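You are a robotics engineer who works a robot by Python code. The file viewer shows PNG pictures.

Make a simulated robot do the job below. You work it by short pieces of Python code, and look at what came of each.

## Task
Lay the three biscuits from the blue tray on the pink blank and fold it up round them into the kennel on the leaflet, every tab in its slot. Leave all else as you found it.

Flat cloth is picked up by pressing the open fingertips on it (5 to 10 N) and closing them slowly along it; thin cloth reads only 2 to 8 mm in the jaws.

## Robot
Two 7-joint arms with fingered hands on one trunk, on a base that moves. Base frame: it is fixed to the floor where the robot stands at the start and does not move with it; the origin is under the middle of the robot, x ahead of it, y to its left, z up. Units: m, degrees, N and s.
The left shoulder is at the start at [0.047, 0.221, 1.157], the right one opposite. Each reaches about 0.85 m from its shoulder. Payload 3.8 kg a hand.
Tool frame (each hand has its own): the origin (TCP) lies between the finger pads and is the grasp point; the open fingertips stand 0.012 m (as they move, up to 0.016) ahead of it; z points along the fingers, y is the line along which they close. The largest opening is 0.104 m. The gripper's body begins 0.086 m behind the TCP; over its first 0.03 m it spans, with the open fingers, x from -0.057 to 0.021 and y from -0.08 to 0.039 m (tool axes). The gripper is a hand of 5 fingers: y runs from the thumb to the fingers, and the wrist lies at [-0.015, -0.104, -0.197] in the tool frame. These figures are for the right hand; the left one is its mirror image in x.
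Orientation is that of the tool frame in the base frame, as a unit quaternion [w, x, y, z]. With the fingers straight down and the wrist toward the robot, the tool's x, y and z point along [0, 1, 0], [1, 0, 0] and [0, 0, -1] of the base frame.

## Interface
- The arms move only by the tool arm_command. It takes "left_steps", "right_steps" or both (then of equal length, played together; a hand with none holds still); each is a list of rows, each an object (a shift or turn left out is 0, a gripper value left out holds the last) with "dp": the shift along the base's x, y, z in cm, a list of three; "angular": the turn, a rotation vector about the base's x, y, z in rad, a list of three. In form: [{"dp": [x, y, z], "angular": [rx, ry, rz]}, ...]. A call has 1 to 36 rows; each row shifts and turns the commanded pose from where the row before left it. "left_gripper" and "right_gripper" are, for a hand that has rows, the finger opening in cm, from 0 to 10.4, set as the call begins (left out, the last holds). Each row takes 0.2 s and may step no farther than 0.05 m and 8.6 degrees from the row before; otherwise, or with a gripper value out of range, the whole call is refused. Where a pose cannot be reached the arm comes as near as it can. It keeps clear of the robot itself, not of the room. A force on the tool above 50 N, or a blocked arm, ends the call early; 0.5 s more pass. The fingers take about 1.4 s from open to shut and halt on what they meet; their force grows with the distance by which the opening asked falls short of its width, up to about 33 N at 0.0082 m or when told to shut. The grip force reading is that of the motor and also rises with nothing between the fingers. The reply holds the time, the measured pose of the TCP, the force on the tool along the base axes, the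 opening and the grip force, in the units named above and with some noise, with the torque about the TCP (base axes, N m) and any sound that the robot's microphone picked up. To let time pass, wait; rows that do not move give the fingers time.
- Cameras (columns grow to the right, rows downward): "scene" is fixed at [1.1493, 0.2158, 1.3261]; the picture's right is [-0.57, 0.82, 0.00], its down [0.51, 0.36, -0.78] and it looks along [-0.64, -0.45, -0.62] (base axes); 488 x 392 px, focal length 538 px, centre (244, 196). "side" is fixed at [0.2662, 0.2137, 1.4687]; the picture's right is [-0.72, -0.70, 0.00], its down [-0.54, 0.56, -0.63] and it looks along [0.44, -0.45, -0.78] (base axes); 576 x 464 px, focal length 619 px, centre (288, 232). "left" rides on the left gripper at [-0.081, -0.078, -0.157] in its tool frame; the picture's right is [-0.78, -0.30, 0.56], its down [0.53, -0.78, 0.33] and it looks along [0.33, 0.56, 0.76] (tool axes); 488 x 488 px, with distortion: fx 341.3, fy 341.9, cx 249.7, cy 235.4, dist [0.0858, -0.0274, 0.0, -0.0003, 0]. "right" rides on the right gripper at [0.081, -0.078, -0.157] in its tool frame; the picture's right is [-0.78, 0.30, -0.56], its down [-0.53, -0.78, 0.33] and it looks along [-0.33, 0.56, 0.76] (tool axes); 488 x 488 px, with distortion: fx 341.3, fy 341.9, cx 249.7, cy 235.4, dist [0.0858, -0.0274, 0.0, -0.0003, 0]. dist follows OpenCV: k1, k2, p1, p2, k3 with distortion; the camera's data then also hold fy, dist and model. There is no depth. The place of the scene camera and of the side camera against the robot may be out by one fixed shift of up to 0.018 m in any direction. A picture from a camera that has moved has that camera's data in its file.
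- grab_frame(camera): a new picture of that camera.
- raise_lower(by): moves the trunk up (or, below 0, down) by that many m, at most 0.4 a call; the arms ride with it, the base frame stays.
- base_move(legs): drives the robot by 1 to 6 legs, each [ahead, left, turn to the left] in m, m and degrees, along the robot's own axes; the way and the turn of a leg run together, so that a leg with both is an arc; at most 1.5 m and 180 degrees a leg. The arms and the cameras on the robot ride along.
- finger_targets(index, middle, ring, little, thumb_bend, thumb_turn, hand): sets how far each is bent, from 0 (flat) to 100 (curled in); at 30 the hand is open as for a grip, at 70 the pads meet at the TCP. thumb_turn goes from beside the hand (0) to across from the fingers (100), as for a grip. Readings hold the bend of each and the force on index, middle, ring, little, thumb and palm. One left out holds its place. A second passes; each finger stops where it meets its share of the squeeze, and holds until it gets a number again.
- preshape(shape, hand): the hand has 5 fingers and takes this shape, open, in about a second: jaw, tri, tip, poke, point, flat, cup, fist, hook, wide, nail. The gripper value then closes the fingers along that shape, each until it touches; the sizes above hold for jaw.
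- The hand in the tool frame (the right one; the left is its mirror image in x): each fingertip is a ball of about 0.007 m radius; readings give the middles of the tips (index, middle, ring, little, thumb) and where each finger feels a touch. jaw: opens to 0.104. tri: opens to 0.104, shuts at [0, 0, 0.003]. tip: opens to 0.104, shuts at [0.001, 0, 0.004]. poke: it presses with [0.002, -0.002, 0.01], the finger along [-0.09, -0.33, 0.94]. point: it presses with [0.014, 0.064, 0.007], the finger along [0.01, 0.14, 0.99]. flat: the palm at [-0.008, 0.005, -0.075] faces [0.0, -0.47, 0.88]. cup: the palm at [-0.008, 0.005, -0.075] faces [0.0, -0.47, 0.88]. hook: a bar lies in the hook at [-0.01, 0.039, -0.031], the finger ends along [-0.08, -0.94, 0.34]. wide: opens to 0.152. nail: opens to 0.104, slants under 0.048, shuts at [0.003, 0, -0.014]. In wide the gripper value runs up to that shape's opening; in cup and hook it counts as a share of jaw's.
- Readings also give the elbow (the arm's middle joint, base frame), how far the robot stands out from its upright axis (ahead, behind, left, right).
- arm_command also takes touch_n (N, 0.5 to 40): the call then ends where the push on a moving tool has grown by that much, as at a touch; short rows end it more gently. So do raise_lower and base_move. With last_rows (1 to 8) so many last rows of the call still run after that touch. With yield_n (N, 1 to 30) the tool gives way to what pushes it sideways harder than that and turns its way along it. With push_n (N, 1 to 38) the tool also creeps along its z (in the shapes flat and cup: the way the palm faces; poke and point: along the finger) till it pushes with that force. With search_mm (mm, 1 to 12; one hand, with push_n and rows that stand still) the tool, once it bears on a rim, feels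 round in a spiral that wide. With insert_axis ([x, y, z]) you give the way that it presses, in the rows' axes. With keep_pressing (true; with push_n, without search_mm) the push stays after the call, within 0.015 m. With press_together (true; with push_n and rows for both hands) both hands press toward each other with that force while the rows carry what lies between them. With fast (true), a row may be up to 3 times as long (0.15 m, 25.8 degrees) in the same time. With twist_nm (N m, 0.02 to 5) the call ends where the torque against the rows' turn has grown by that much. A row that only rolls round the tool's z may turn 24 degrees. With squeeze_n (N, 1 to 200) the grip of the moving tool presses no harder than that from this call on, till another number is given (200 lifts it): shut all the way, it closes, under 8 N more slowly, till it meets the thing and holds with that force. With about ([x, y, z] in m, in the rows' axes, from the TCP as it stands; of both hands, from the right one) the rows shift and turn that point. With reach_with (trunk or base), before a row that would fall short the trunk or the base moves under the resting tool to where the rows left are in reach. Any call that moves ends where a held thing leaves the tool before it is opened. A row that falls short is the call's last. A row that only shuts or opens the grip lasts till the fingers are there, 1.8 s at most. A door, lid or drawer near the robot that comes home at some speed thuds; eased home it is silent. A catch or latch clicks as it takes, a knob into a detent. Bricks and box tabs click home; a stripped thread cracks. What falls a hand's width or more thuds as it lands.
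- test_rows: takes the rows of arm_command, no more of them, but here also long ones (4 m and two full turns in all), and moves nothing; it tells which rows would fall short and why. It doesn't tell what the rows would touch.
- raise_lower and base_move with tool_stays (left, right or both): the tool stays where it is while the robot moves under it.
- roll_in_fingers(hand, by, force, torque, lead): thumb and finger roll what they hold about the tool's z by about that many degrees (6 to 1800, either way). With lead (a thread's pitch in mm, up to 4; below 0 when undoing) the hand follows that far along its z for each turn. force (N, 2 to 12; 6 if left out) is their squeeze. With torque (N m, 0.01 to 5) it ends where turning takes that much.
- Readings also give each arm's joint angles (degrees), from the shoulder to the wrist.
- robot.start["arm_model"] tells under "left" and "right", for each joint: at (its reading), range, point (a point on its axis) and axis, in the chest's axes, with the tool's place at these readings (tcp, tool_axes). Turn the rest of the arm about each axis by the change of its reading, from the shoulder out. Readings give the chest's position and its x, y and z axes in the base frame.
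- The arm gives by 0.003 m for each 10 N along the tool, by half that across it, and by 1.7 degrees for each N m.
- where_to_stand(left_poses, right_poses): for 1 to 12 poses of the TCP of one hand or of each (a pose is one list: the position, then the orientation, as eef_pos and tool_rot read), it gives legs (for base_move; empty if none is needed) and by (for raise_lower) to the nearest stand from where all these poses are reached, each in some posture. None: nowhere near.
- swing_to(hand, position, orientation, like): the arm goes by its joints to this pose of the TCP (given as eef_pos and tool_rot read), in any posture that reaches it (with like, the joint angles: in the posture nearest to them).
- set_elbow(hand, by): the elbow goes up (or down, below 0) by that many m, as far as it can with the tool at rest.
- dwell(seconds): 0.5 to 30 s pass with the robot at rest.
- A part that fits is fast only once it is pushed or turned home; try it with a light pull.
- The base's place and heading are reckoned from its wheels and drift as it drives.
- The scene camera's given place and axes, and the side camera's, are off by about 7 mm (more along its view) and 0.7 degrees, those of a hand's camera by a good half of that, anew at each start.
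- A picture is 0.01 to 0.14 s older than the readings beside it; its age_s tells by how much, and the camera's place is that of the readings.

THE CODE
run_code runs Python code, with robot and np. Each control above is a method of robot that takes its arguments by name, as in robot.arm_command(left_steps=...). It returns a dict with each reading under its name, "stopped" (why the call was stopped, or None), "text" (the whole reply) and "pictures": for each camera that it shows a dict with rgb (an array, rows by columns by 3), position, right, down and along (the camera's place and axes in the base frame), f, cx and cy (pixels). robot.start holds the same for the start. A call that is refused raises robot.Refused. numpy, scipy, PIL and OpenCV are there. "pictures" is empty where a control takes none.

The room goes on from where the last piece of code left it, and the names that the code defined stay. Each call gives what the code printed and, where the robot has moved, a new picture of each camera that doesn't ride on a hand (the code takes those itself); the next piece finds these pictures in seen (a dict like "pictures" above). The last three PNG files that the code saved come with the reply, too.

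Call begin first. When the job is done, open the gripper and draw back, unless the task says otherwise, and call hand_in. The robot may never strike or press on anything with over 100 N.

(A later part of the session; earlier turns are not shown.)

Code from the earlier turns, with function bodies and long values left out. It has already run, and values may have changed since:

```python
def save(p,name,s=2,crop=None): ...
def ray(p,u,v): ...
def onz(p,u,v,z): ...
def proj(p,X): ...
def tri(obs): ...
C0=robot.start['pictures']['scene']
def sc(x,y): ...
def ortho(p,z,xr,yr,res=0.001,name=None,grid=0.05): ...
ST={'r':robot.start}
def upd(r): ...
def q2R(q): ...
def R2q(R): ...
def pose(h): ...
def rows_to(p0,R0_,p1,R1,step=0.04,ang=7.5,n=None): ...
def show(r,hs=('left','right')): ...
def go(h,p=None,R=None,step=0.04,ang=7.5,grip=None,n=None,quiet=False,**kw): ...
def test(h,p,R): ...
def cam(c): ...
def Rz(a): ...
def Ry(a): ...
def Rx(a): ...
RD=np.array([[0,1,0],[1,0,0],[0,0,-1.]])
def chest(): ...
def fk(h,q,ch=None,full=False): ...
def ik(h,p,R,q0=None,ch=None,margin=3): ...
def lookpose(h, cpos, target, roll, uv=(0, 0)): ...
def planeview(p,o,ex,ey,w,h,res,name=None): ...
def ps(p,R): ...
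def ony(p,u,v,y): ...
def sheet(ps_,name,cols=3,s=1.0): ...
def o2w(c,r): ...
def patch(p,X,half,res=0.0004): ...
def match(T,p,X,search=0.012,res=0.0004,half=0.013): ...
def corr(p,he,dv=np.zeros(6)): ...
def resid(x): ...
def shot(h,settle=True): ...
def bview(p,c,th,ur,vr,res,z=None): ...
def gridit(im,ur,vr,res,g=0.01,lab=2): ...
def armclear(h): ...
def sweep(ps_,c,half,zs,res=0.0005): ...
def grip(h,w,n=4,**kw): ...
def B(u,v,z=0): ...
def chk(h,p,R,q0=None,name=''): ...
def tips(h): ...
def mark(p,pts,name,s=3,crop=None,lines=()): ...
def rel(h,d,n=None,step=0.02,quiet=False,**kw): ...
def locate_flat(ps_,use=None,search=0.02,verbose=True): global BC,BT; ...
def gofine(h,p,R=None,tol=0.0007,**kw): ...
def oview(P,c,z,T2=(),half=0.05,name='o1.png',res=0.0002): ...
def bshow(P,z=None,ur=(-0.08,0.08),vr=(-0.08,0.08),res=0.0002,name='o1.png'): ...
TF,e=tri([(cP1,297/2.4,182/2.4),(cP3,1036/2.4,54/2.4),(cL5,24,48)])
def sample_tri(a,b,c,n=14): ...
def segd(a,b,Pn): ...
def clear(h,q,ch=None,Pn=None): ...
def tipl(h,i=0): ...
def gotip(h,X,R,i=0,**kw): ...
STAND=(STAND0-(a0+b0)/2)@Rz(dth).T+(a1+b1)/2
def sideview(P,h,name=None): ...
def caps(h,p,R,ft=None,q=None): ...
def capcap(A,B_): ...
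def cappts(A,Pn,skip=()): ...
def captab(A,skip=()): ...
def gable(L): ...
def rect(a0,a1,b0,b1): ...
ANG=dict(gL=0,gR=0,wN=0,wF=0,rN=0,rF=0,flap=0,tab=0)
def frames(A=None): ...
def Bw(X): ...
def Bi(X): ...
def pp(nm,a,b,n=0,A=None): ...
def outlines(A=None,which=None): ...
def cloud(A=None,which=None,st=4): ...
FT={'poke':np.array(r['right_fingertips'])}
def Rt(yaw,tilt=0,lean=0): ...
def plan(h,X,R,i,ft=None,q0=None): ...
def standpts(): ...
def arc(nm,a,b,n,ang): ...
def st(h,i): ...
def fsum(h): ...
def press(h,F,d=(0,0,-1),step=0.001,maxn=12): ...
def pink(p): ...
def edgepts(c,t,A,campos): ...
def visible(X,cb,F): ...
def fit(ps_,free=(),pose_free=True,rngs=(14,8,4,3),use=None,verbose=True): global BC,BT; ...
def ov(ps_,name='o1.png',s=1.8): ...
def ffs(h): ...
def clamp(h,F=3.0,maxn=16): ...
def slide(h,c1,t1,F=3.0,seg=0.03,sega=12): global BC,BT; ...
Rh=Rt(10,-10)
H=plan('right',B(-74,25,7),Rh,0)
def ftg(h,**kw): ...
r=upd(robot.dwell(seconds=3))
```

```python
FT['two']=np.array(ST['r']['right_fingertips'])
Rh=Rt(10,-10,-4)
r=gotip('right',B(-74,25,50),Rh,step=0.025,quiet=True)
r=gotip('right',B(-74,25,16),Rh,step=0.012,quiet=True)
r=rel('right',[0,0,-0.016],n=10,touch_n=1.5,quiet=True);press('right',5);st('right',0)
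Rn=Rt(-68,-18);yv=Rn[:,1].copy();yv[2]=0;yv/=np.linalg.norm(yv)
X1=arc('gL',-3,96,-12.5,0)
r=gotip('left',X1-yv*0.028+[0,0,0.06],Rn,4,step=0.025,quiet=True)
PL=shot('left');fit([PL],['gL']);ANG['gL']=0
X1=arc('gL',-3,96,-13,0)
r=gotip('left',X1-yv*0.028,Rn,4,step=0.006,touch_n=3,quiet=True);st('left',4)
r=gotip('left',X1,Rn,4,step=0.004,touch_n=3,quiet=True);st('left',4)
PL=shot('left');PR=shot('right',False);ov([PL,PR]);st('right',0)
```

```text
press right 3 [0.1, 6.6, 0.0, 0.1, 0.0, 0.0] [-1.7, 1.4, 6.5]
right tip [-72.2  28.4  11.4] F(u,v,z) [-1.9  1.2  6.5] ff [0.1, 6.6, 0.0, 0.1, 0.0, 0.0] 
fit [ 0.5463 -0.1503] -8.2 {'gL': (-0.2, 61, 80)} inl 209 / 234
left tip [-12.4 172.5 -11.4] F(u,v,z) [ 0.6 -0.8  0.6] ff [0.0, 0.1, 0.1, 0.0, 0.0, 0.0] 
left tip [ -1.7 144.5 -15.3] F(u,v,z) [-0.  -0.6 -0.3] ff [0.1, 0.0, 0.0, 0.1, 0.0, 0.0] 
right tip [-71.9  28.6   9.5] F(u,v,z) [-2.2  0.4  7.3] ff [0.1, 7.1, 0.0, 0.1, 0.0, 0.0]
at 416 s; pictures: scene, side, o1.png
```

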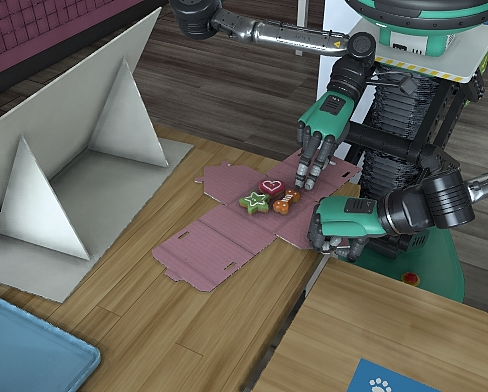

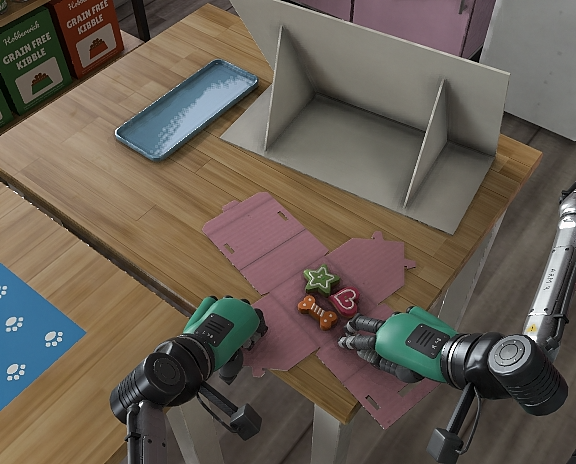

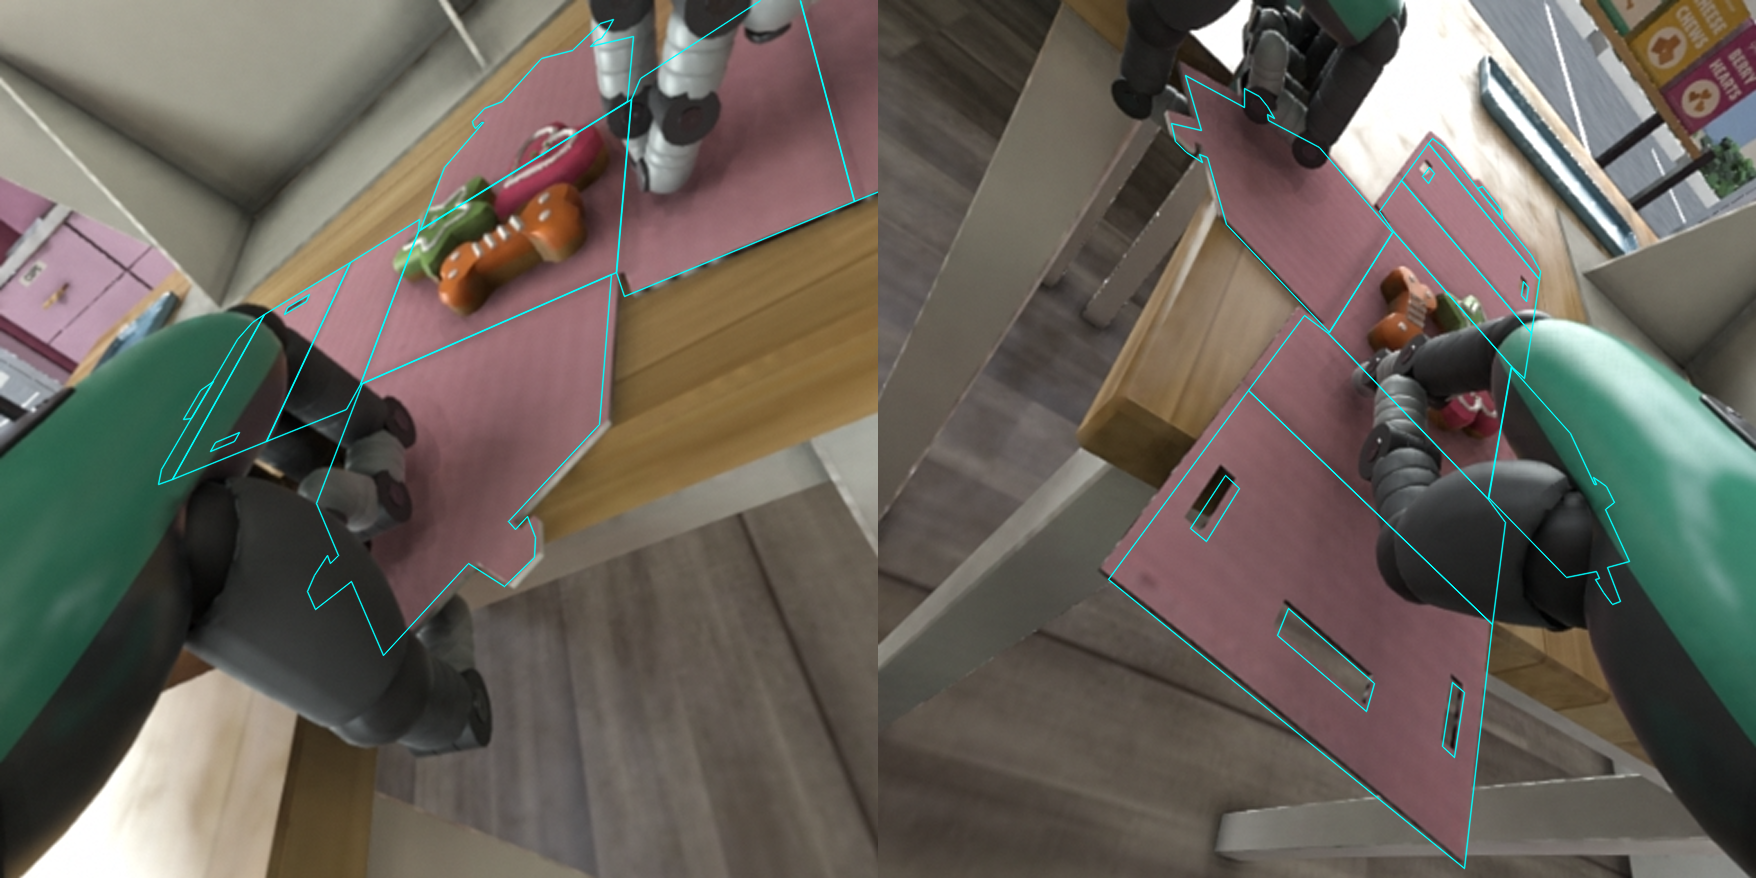

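```python
def path(h,i,Xs,Rs=None,**kw):
    p0,R0_=pose(h);tl=tipl(h,i);rows=[];pp_,Rp_=p0,R0_
    for k,X in enumerate(Xs):
        R=Rs[k] if Rs is not None else R0_;p=np.array(X)-R@tl
        rows+=rows_to(pp_,Rp_,p,R,0.012,4);pp_,Rp_=p,R
    while rows:
        r=upd(robot.arm_command(**{h+'_steps':rows[:36]},**kw));rows=rows[36:]
        if r.get('stopped'): print('STOP',r['stopped']);break
    return r
def sweep_(h,i,nm,a,bfun,n,a0,a1,da=3,**kw):
    k=max(1,int(np.ceil(abs(a1-a0)/da)))
    return path(h,i,[arc(nm,a,bfun(t),n,t) for t in np.linspace(a0,a1,k+1)[1:]],**kw)
bf=lambda t:np.interp(t,[0,60,120],[95,96,98])
for a0,a1 in ((0,10),(10,20),(20,30),(30,45),(45,60)):
    r=sweep_('left',4,'gL',-2,bf,-9.5,a0,a1,touch_n=4);st('left',4)
ANG['gL']=60
PL=shot('left');PR=shot('right',False);fit([PL],['gL']);ov([PL,PR])
```

```text
left tip [ -1.3 145.8   6.7] F(u,v,z) [-0.4 -0.6 -1. ] ff [0.1, 0.1, 0.0, 0.0, 0.3, 0.0] 
left tip [ -3.2 143.   24. ] F(u,v,z) [-0.8  0.6 -1. ] ff [0.0, 0.1, 0.1, 0.0, 0.7, 0.0] 
left tip [ -2.1 139.1  39. ] F(u,v,z) [ 0.8 -0.8 -1.2] ff [0.1, 0.0, 0.1, 0.0, 0.7, 0.0] 
left tip [ -1.1 123.6  60.3] F(u,v,z) [ 0.2  1.4 -1. ] ff [0.1, 0.0, 0.1, 0.0, 0.9, 0.1] 
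left tip [ -1.6 107.6  79.7] F(u,v,z) [ 0.2  0.4 -1.3] ff [0.1, 0.0, 0.0, 0.0, 0.7, 0.0] 
fit [ 0.5529 -0.1554] -11.69 {'gL': (63.6, 13, 17)} inl 113 / 134
at 424 s; pictures: scene, side, o1.png
```

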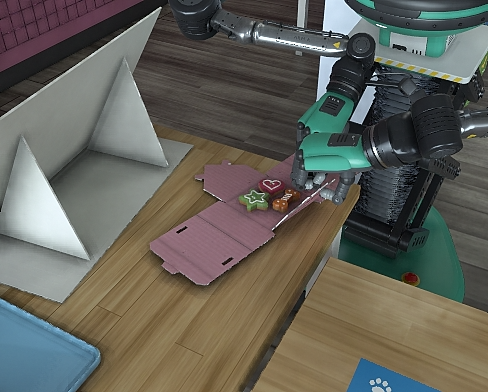

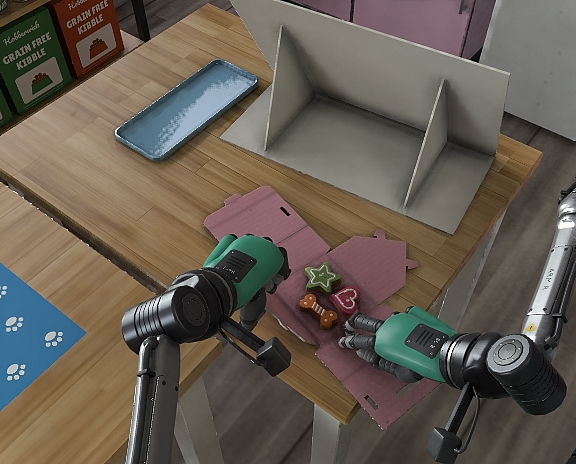

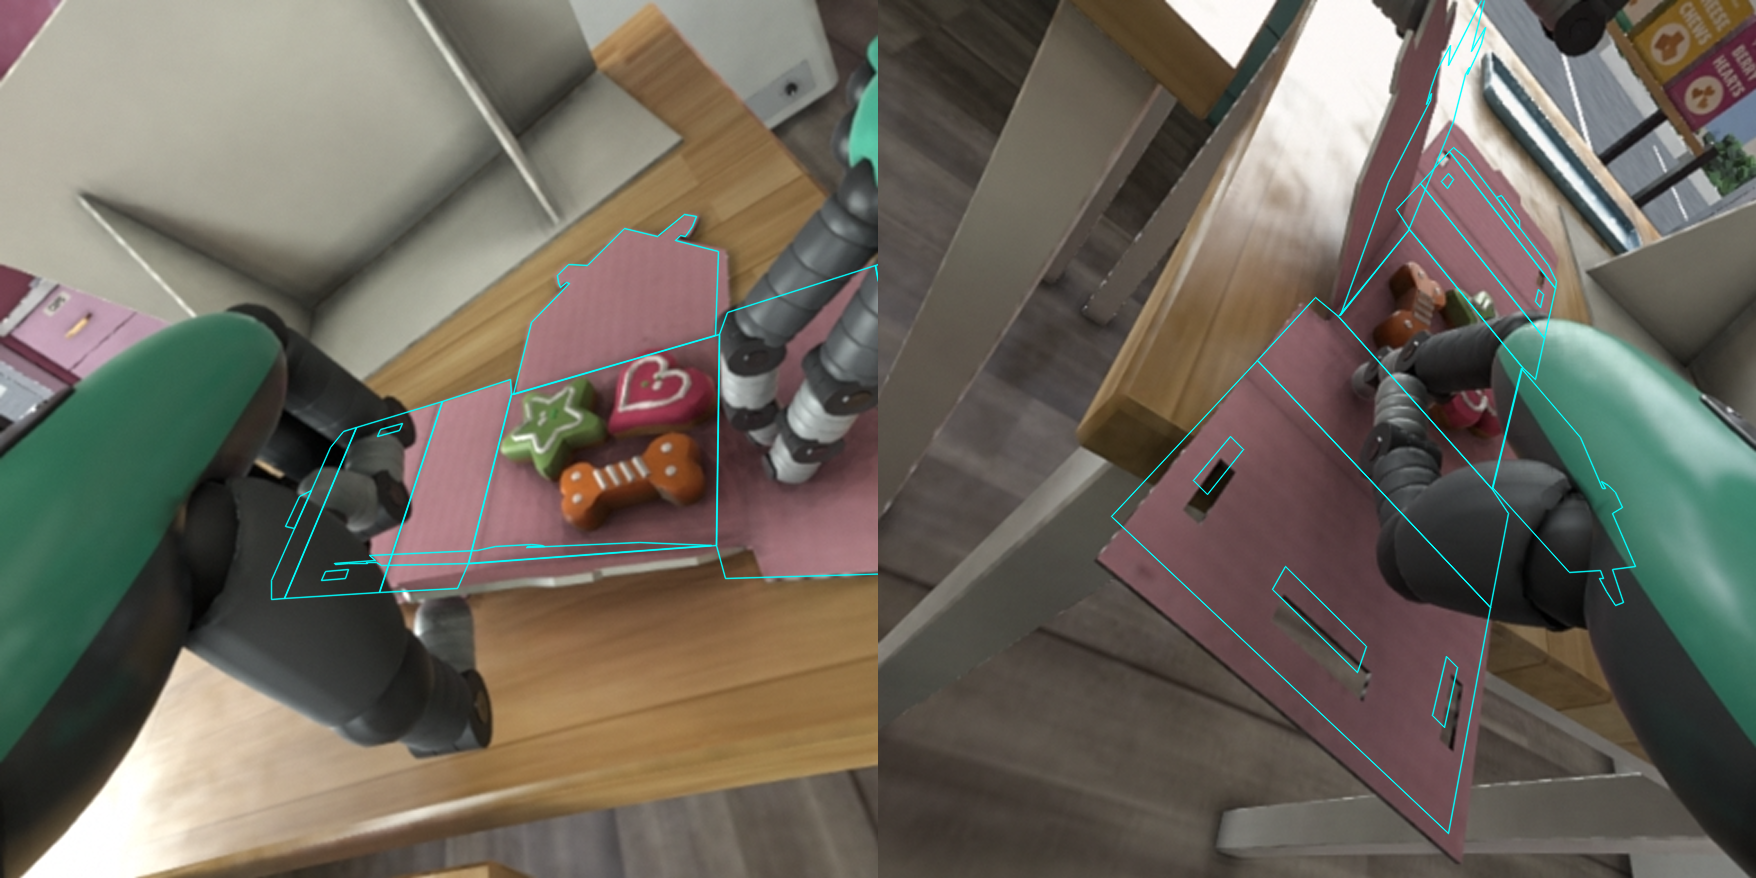

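```python
BC=np.array([0.5463,-0.1503,0.7403]);BT=-8.2
press('right',10)
for a0,a1 in ((60,75),(75,90),(90,100)):
    r=sweep_('left',4,'gL',-2,bf,-9.5,a0,a1,touch_n=4);st('left',4)
Pa=shot('right');Sa=cam('scene')
for a0 in range(100,60,-5):
    r=sweep_('left',4,'gL',-2,bf,-9.5,a0,a0-5);print(a0-5,end=' ');st('left',4)
    if r['left_finger forces'][4]<0.12:break
r=rel('left',Rz(BT)@np.array([0,0.03,0.0]),n=3,quiet=True)
r=rel('left',Rz(BT)@np.array([0,0.0,0.02]),n=2,quiet=True)
ANG['gL']=a0-3
PL=shot('left');PR=shot('right',False);fit([PR],['gL']);fit([PL],['gL']);ov([PL,PR]);mark(Pa,[],'r.png',1.5);
```

```text
press right 4 [0.1, 10.1, 0.0, 0.1, 0.0, 0.0] [-3.0, -1.2, 10.1]
left tip [-0.3 84.8 89.9] F(u,v,z) [ 0.7  1.1 -0.2] ff [0.0, 0.1, 0.0, 0.1, 0.7, 0.1] 
left tip [-1.5 59.8 97.4] F(u,v,z) [1.2 0.2 0. ] ff [0.0, 0.0, 0.1, 0.0, 0.5, 0.1] 
left tip [-1.9 40.2 97.1] F(u,v,z) [ 0.3 -0.1  0.7] ff [0.1, 0.0, 0.1, 0.0, 0.5, 0.1] 
95 left tip [-2.6 52.1 97.4] F(u,v,z) [0.1 0.7 0.4] ff [0.0, 0.0, 0.0, 0.0, 0.4, 0.1] 
90 left tip [-1.2 58.6 97.3] F(u,v,z) [-0.1 -0.8 -0.1] ff [0.0, 0.1, 0.0, 0.0, 0.3, 0.0] 
85 left tip [-2.  68.8 95.9] F(u,v,z) [0.3 0.7 0.7] ff [0.0, 0.0, 0.0, 0.0, 0.3, 0.0] 
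80 left tip [-2.6 76.5 93.1] F(u,v,z) [-0.1  0.2 -0.5] ff [0.0, 0.0, 0.0, 0.0, 0.1, 0.0] 
fit [ 0.5502 -0.1499] -9.81 {'gL': (82.0, 0, 0)} inl 192 / 233
fit [ 0.5468 -0.149 ] -9.63 {'gL': (79.3, 4, 9)} inl 163 / 170
at 438 s; pictures: scene, side, o1.png, r.png
```

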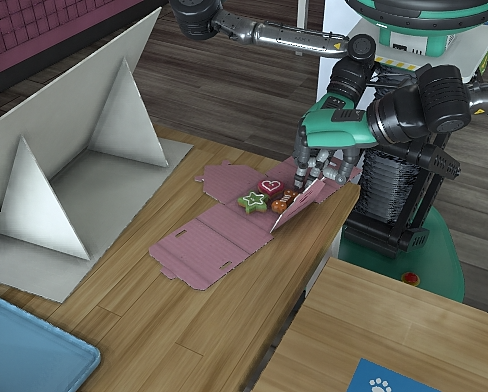

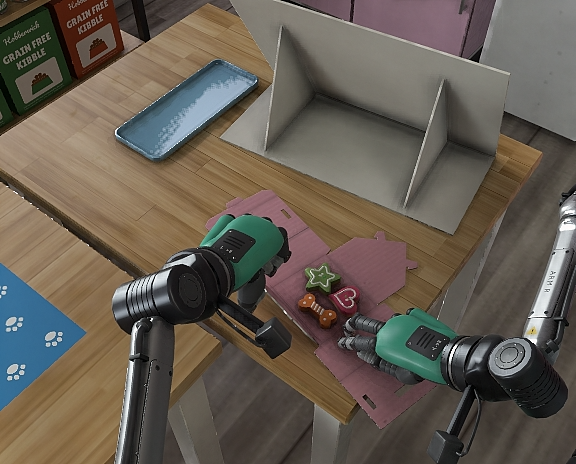

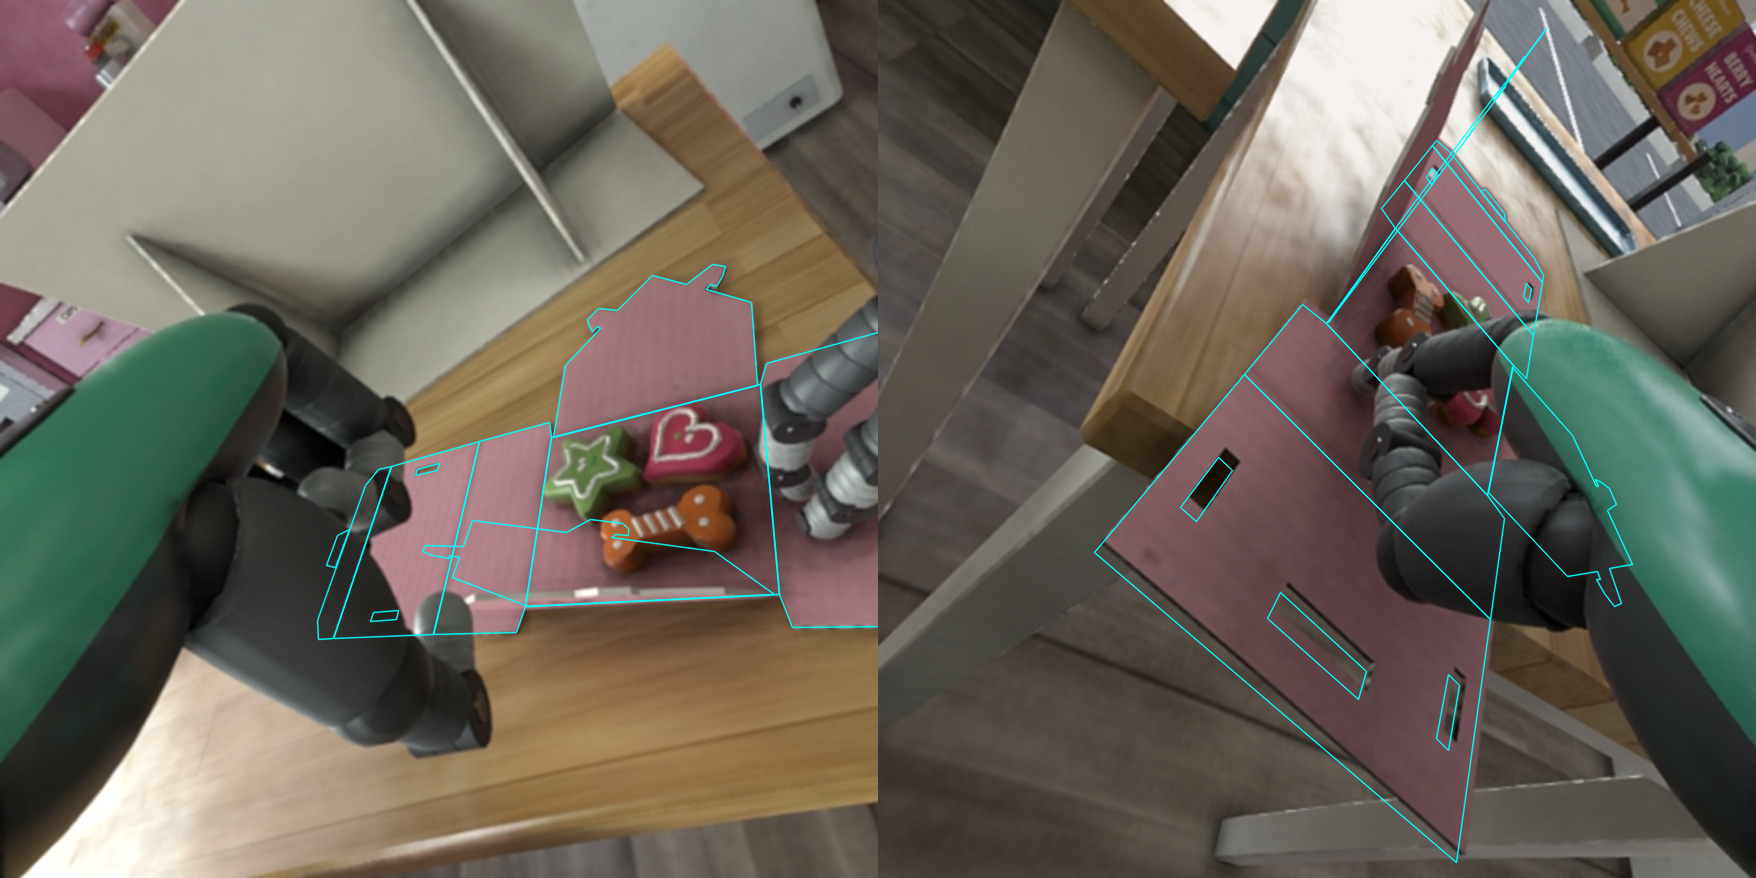

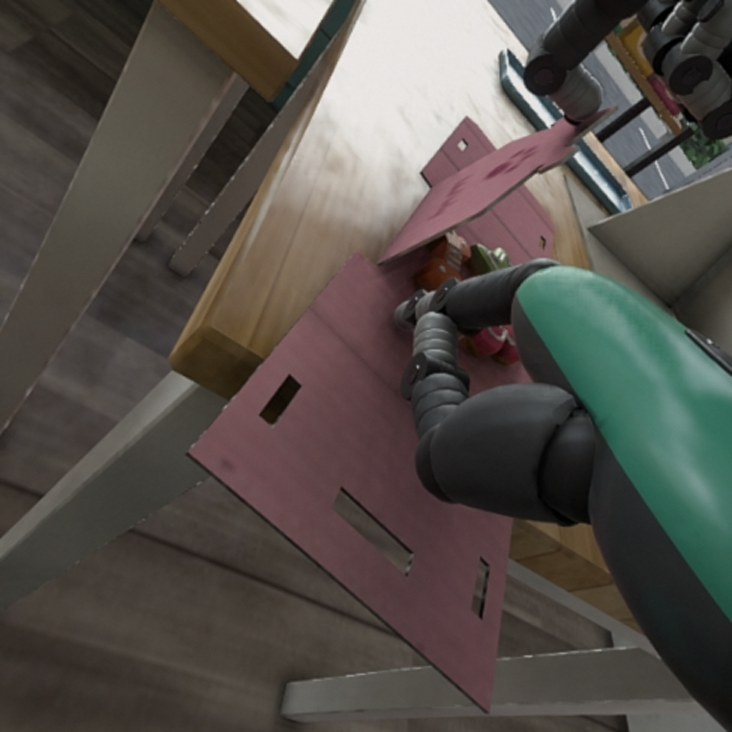

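```python
def fitscan(ps_,k,vals,others=()):
    global BC,BT
    c,t,A=BC.copy(),BT,dict(ANG);best=None
    import io,contextlib
    for v in vals:
        BC,BT=c.copy(),t;ANG.update(A);ANG[k]=v
        b=io.StringIO()
        with contextlib.redirect_stdout(b): fit(ps_,[k,*others],rngs=(8,5,3))
        s=b.getvalue();n=int(s.split('inl')[1].split('/')[0])
        if best is None or n>best[0]: best=(n,BC.copy(),BT,dict(ANG),s)
    _,BC,BT,A,s=best;ANG.update(A);print(s,end='')
Rn=pose('left')[1]
r=gotip('left',B(-10,150,100),Rn,4,quiet=True)
PL=shot('left');fitscan([PL],'gL',[60,65,70,75]);ov([PL],s=2.2)
```

```text
fit [ 0.5466 -0.1519] -9.69 {'gL': (66.7, 71, 72)} inl 245 / 260
at 439 s; pictures: scene, side, o1.png
```

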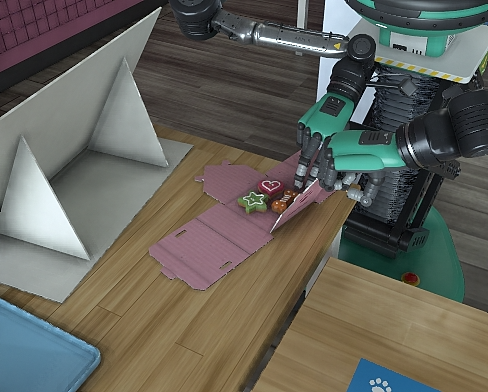

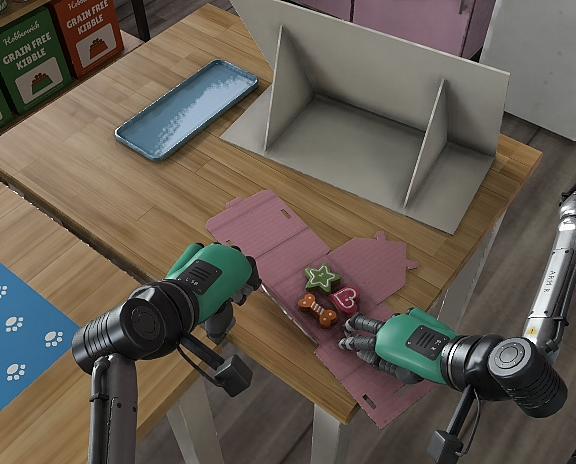

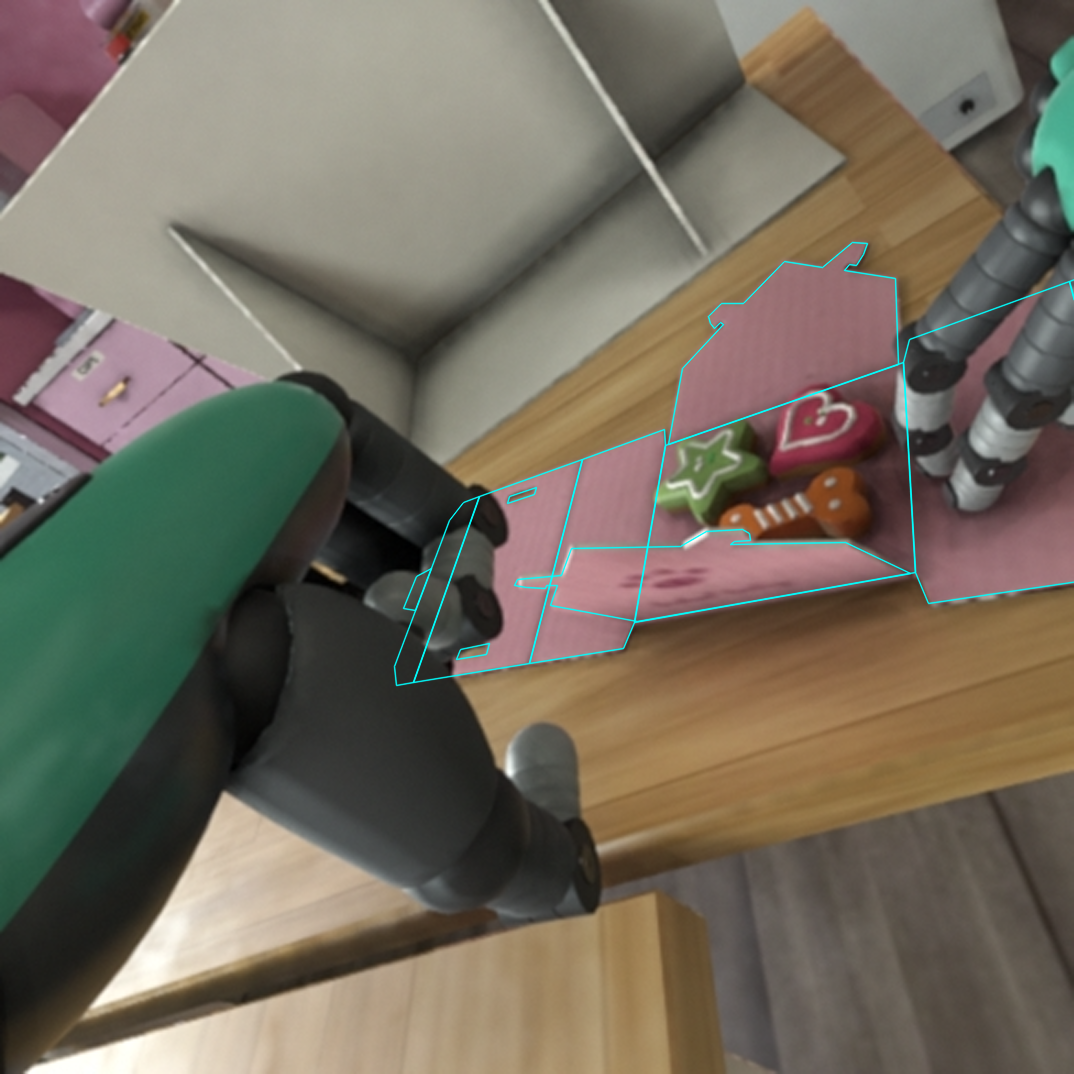

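```python
def overfold(h,i,nm,a,b,n,amax,R,start=None):
    a0=ANG[nm]-7 if start is None else start
    gotip(h,arc(nm,a,b,n,a0),R,i,step=0.012,quiet=True,touch_n=4)
    sweep_(h,i,nm,a,lambda t:b,n,a0,amax,touch_n=4)
    X=Bi(tips(h)[i]);sg=1 if nm=='gL' else -1
    rr=np.hypot(X[1]*sg-50,X[2]+0.7);print('reached',round(np.degrees(np.arctan2(X[2]+0.7,X[1]*sg-50)-np.arcsin(n/rr)),1),end=' ');st(h,i)
    sweep_(h,i,nm,a,lambda t:b,n,amax,amax-40,da=5)
overfold('left',4,'gL',-2,97,-9.0,117,Rn)
r=gotip('left',B(-10,160,100),Rn,4,quiet=True)
PL=shot('left');fitscan([PL],'gL',[78,82,86,90]);print(ST['r']['time'])
upd(robot.dwell(seconds=15));PL=shot('left');fit([PL],['gL'],rngs=(5,3));print(ST['r']['time']);ov([PL],s=2.2)
```

```text
reached 116.6 left tip [-2.9 13.8 91.6] F(u,v,z) [0.3 1.2 0.8] ff [0.0, 0.0, 0.1, 0.0, 0.5, 0.0] 
fit [ 0.5464 -0.1514] -9.74 {'gL': (79.7, 76, 81)} inl 247 / 264
449.5
fit [ 0.5472 -0.1514] -10.03 {'gL': (79.6, 76, 80)} inl 242 / 260
465.0
at 465 s; pictures: scene, side, o1.png
```

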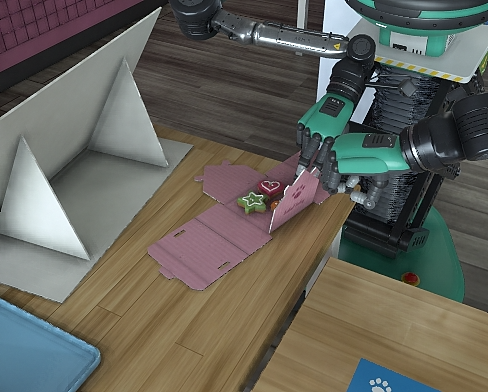

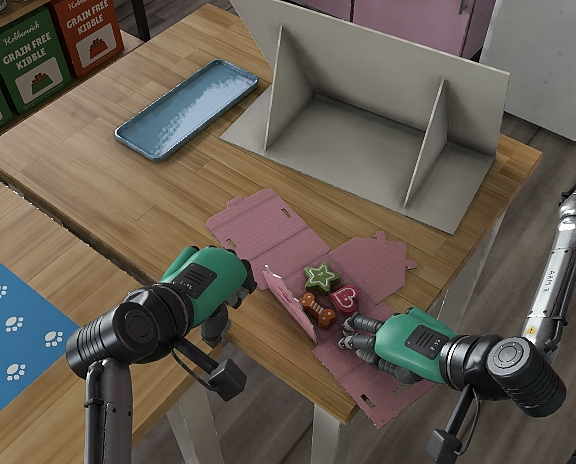

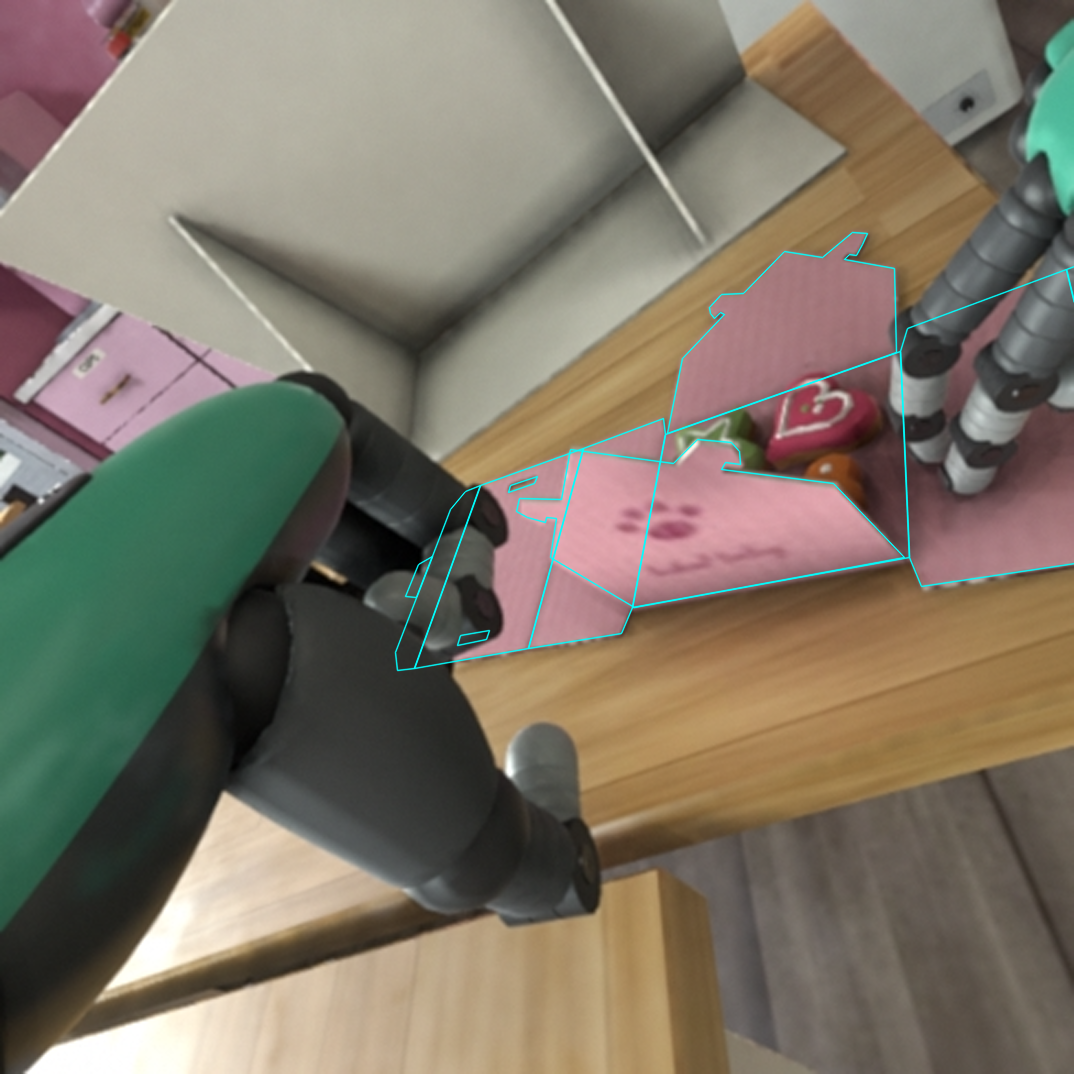

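```python
L_=plan('left',arc('gL',-2,97,-9,131),Rn,4);H=dict(C=caps('right',*pose('right')))
print(L_['e'],capcap(L_['C'],H['C']),cappts(L_['C'],cloud({'gL':131},['gL']),('thumb',)),cappts(H['C'],cloud({'gL':131},['gL'])))
overfold('left',4,'gL',-2,97,-9.0,128,Rn)
r=gotip('left',B(-10,160,100),Rn,4,quiet=True)
PL=shot('left');fitscan([PL],'gL',[84,88,92]);ov([PL],s=2.2)
```

```text
0.0 (0.054, 'thumbp', 'middlep') (0.017, 'index') (0.016, 'middle')
reached 127.6 left tip [-1.  -2.3 81.9] F(u,v,z) [0.8 0.6 1.1] ff [0.0, 0.0, 0.1, 0.1, 0.8, 0.0] 
fit [ 0.5482 -0.1516] -10.13 {'gL': (89.1, 76, 82)} inl 220 / 239
at 476 s; pictures: scene, side, o1.png
```

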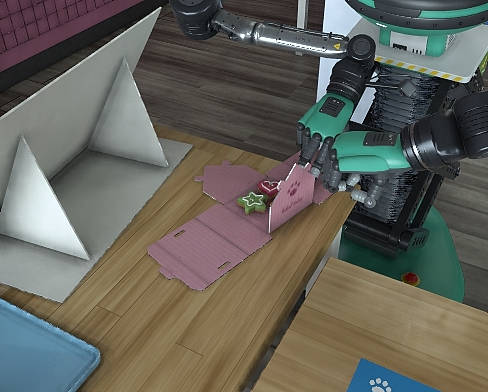

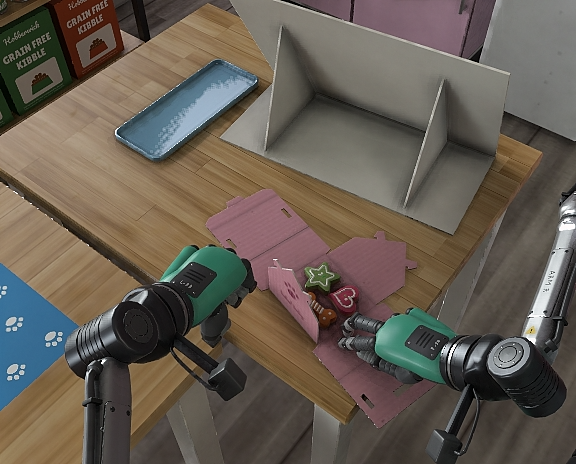

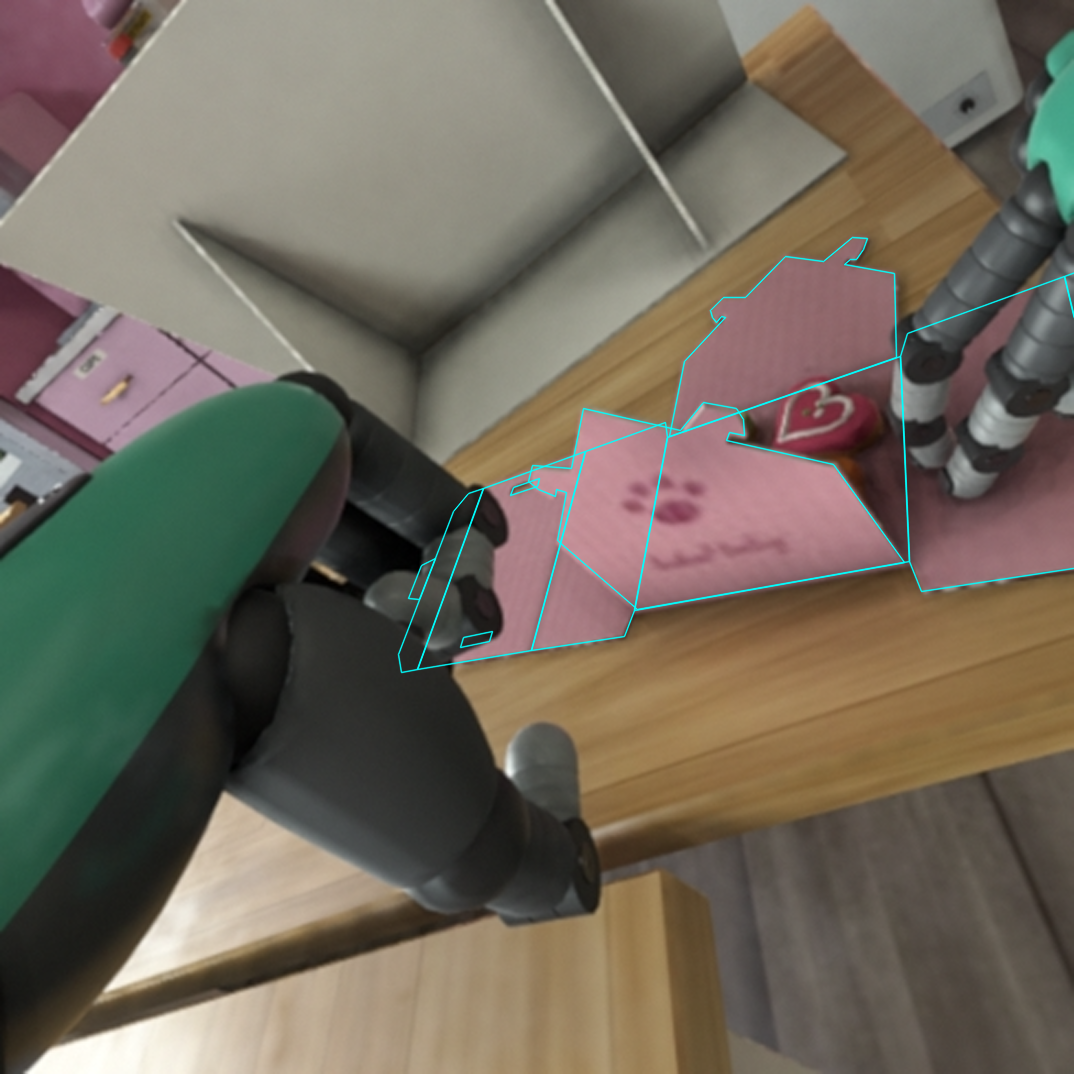

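```python
r=gotip('left',B(-20,200,130),Rn,4,quiet=True)
r=rel('right',[0,0,0.004],n=3,quiet=True);r=rel('right',[-0.03,-0.05,0.12],n=5,quiet=True)
r=upd(robot.preshape(shape='jaw',hand='right'));r=grip('right',2.6,7,squeeze_n=20);print(r['right_bend'],np.array(r['right_fingertips']).round(3).tolist())
PL=shot('left');fit([PL],['gL'])
def planT(h,p,R,ft=None,q0=None):
    q,e1,e2=ik(h,np.array(p),R,q0,margin=1);return dict(p=p,R=R,q=q,e=round(e1,3),C=caps(h,np.array(p),R,ft,q))
c_,t_=BC.copy(),BT
for c,t in ((c_,t_),(np.array([0.54,-0.13,0.7403]),-40),(np.array([0.535,-0.118,0.7403]),-70)):
    BC,BT=c,t
    for z in (62,130):
        H=planT('right',B(0,50,z),Rt(90));print(t,z,H['e'],H['q'].round(0),cappts(H['C'],standpts()),cappts(H['C'],cloud(None,['gL'])),capcap(H['C'],caps('left',*pose('left'))))
BC,BT=c_,t_
```

```text
[60.0, 60.0, 60.0, 60.0, 59.0, 100.0] [[0.006, 0.02, 0.004], [-0.011, 0.02, 0.004], [-0.027, 0.021, 0.0], [-0.043, 0.024, -0.012], [0.0, -0.021, 0.003]]
fit [ 0.5451 -0.1507] -9.32 {'gL': (89.1, 73, 82)} inl 266 / 280
-9.319627136065067 62 0.0 [ 76.  30. -67.  91.  84. -66. -29.] (0.019, 'elbow') (0.011, 'middle') (0.055, 'knuck', 'index')
-9.319627136065067 130 0.0 [ 87.  31. -70.  93.  91. -68. -25.] (0.003, 'elbow') (0.019, 'index') (0.041, 'littlep', 'middlep')
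-40 62 0.0 [ 82.  31. -76.  98.  63. -59.  16.] (0.022, 'elbow') (0.011, 'middle') (0.048, 'knuck', 'index')
-40 130 0.0 [ 84.  30. -68.  99.  66. -68.  15.] (0.015, 'elbow') (0.019, 'index') (0.04, 'indexp', 'middlep')
-70 62 0.0 [ 86.  29. -82. 101.  45. -69.  56.] (0.029, 'elbow') (0.011, 'middle') (0.066, 'cam', 'knuck')
-70 130 0.0 [ 90.  28. -76. 103.  51. -77.  53.] (0.028, 'elbow') (0.019, 'index') (0.07, 'indexp', 'middlep')
at 484 s; pictures: scene, side
```

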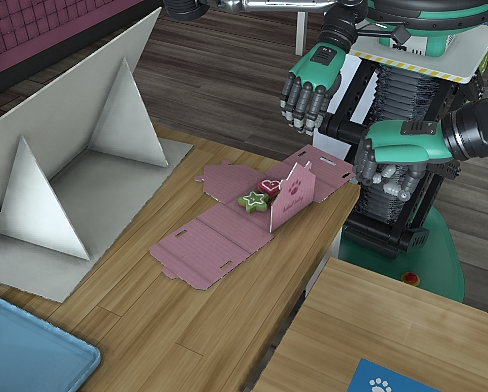

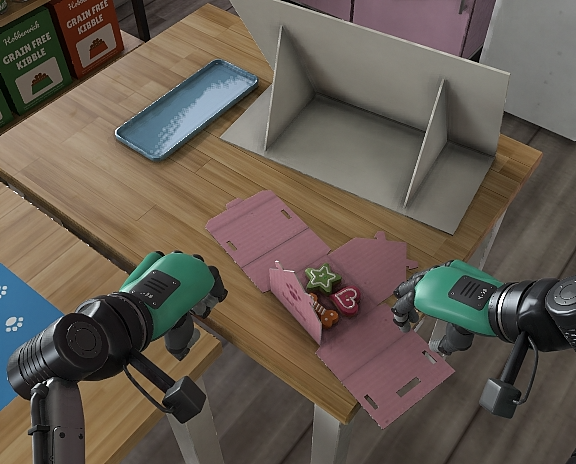

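```python
for uv in [(390,212),(313,195),(420,150)]: print(uv,onz(C0,*uv,0))
print(ST['r']['robot x, y, heading'],ST['r']['stands out'],ST['r']['right_elbow'],ST['r']['left_elbow'])
H=planT('right',B(0,50,130),Rt(90));print(fk('right',H['q'],None,True)[2][3:6])
print(TF,STAND[40*31],STAND[40*31+30])
```

```text
(390, 212) [-0.4512 -0.2218  0.    ]
(313, 195) [-0.375  -0.5131  0.    ]
(420, 150) [-0.9258 -0.2813  0.    ]
[0.0237, -0.1105, -0.5] [0.609, 0.38, 0.529, 0.431] [0.3317, -0.4829, 0.9793] [0.2632, 0.3386, 0.9948]
[[ 0.3518 -0.4618  1.0064]
 [ 0.4325 -0.39    1.0212]
 [ 0.5511 -0.2069  1.0675]]
[ 0.9138 -0.3119  1.0047] [ 0.4921 -0.4079  1.0047] [ 0.5144 -0.5586  0.7583]
at 484 s; pictures: none, as the robot has not moved
```

```python
r=gotip('left',B(-20,200,170),Rn,4,quiet=True)
r=go('right',[0.40,-0.24,0.93],Rz(20)@RD)
r=upd(robot.base_move(legs=[[0,0.09,0],[-0.045,0,0]],touch_n=5));show(r);print(r['robot x, y, heading'])
r=go('left',[0.50,0.12,0.90],Rz(-70)@RD)
r=go('right',B(-30,-20,175),Rt(60));armclear('right')
PL=shot('left');PR=shot('right');fit([PL],['gL']);fit([PR],['gL']);ov([PL,PR])
for z in (62,130):
    H=planT('right',B(0,50,z),Rt(90));print(z,H['e'],H['q'].round(0),cappts(H['C'],standpts()),capcap(H['C'],caps('left',*pose('left'))))
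```

```text
right pos [0.398, -0.1547, 0.8172] F [0.3, 0.2, -0.5] w 0.0271 gf 0.0 ff [0.1, 0.0, 0.0, 0.0, 0.0, 0.1] q [82.8, 36.0, -93.6, 143.9, 21.4, -106.6, 94.5]
left pos [0.5232, 0.1066, 0.9024] F [-0.2, 0.0, 0.0] w 0.0336 gf 0.0 ff [0.0, 0.0, 0.1, 0.0, 0.0, 0.0] q [75.7, 58.5, -57.1, 98.7, 115.8, -59.6, -48.0]
right pos [0.3549, -0.067, 0.817] F [0.1, 0.2, 0.5] w 0.0271 gf 0.0 ff [0.0, 0.0, 0.0, 0.0, 0.1, 0.1] q [82.8, 36.0, -93.2, 143.8, 22.1, -106.7, 94.2]
[-0.0179, -0.0253, -0.4]
left pos [0.5008, 0.1208, 0.904] F [-0.5, 0.5, 0.4] w 0.0336 gf 0.1 ff [0.1, 0.0, 0.1, 0.0, 0.0, 0.0] q [85.0, 58.1, -63.2, 105.5, 99.3, -69.6, -26.1]
right pos [0.363, -0.0707, 0.8201] F [1.0, 0.6, -1.2] w 0.0271 gf 0.0 ff [0.1, 0.0, 0.0, 0.0, 0.0, 0.0] q [83.7, 38.4, -92.0, 143.6, 23.8, -103.2, 91.0]
elbow [ 0.284 -0.405  0.987] wrist [ 0.23 -0.08  1.  ]
fit [ 0.5454 -0.1542] -9.41 {'gL': (88.9, 66, 74)} inl 417 / 433
fit [ 0.5477 -0.1529] -9.24 {'gL': (89.0, 61, 66)} inl 241 / 257
62 0.0 [ 88.  39. -79.  82. 104. -61. -46.] (0.054, 'elbow') (0.156, 'knuck', 'indexp')
130 0.0 [ 85.  37. -64.  84.  97. -74. -40.] (0.055, 'elbow') (0.143, 'indexp', 'indexp')
at 492 s; pictures: scene, side, o1.png
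```

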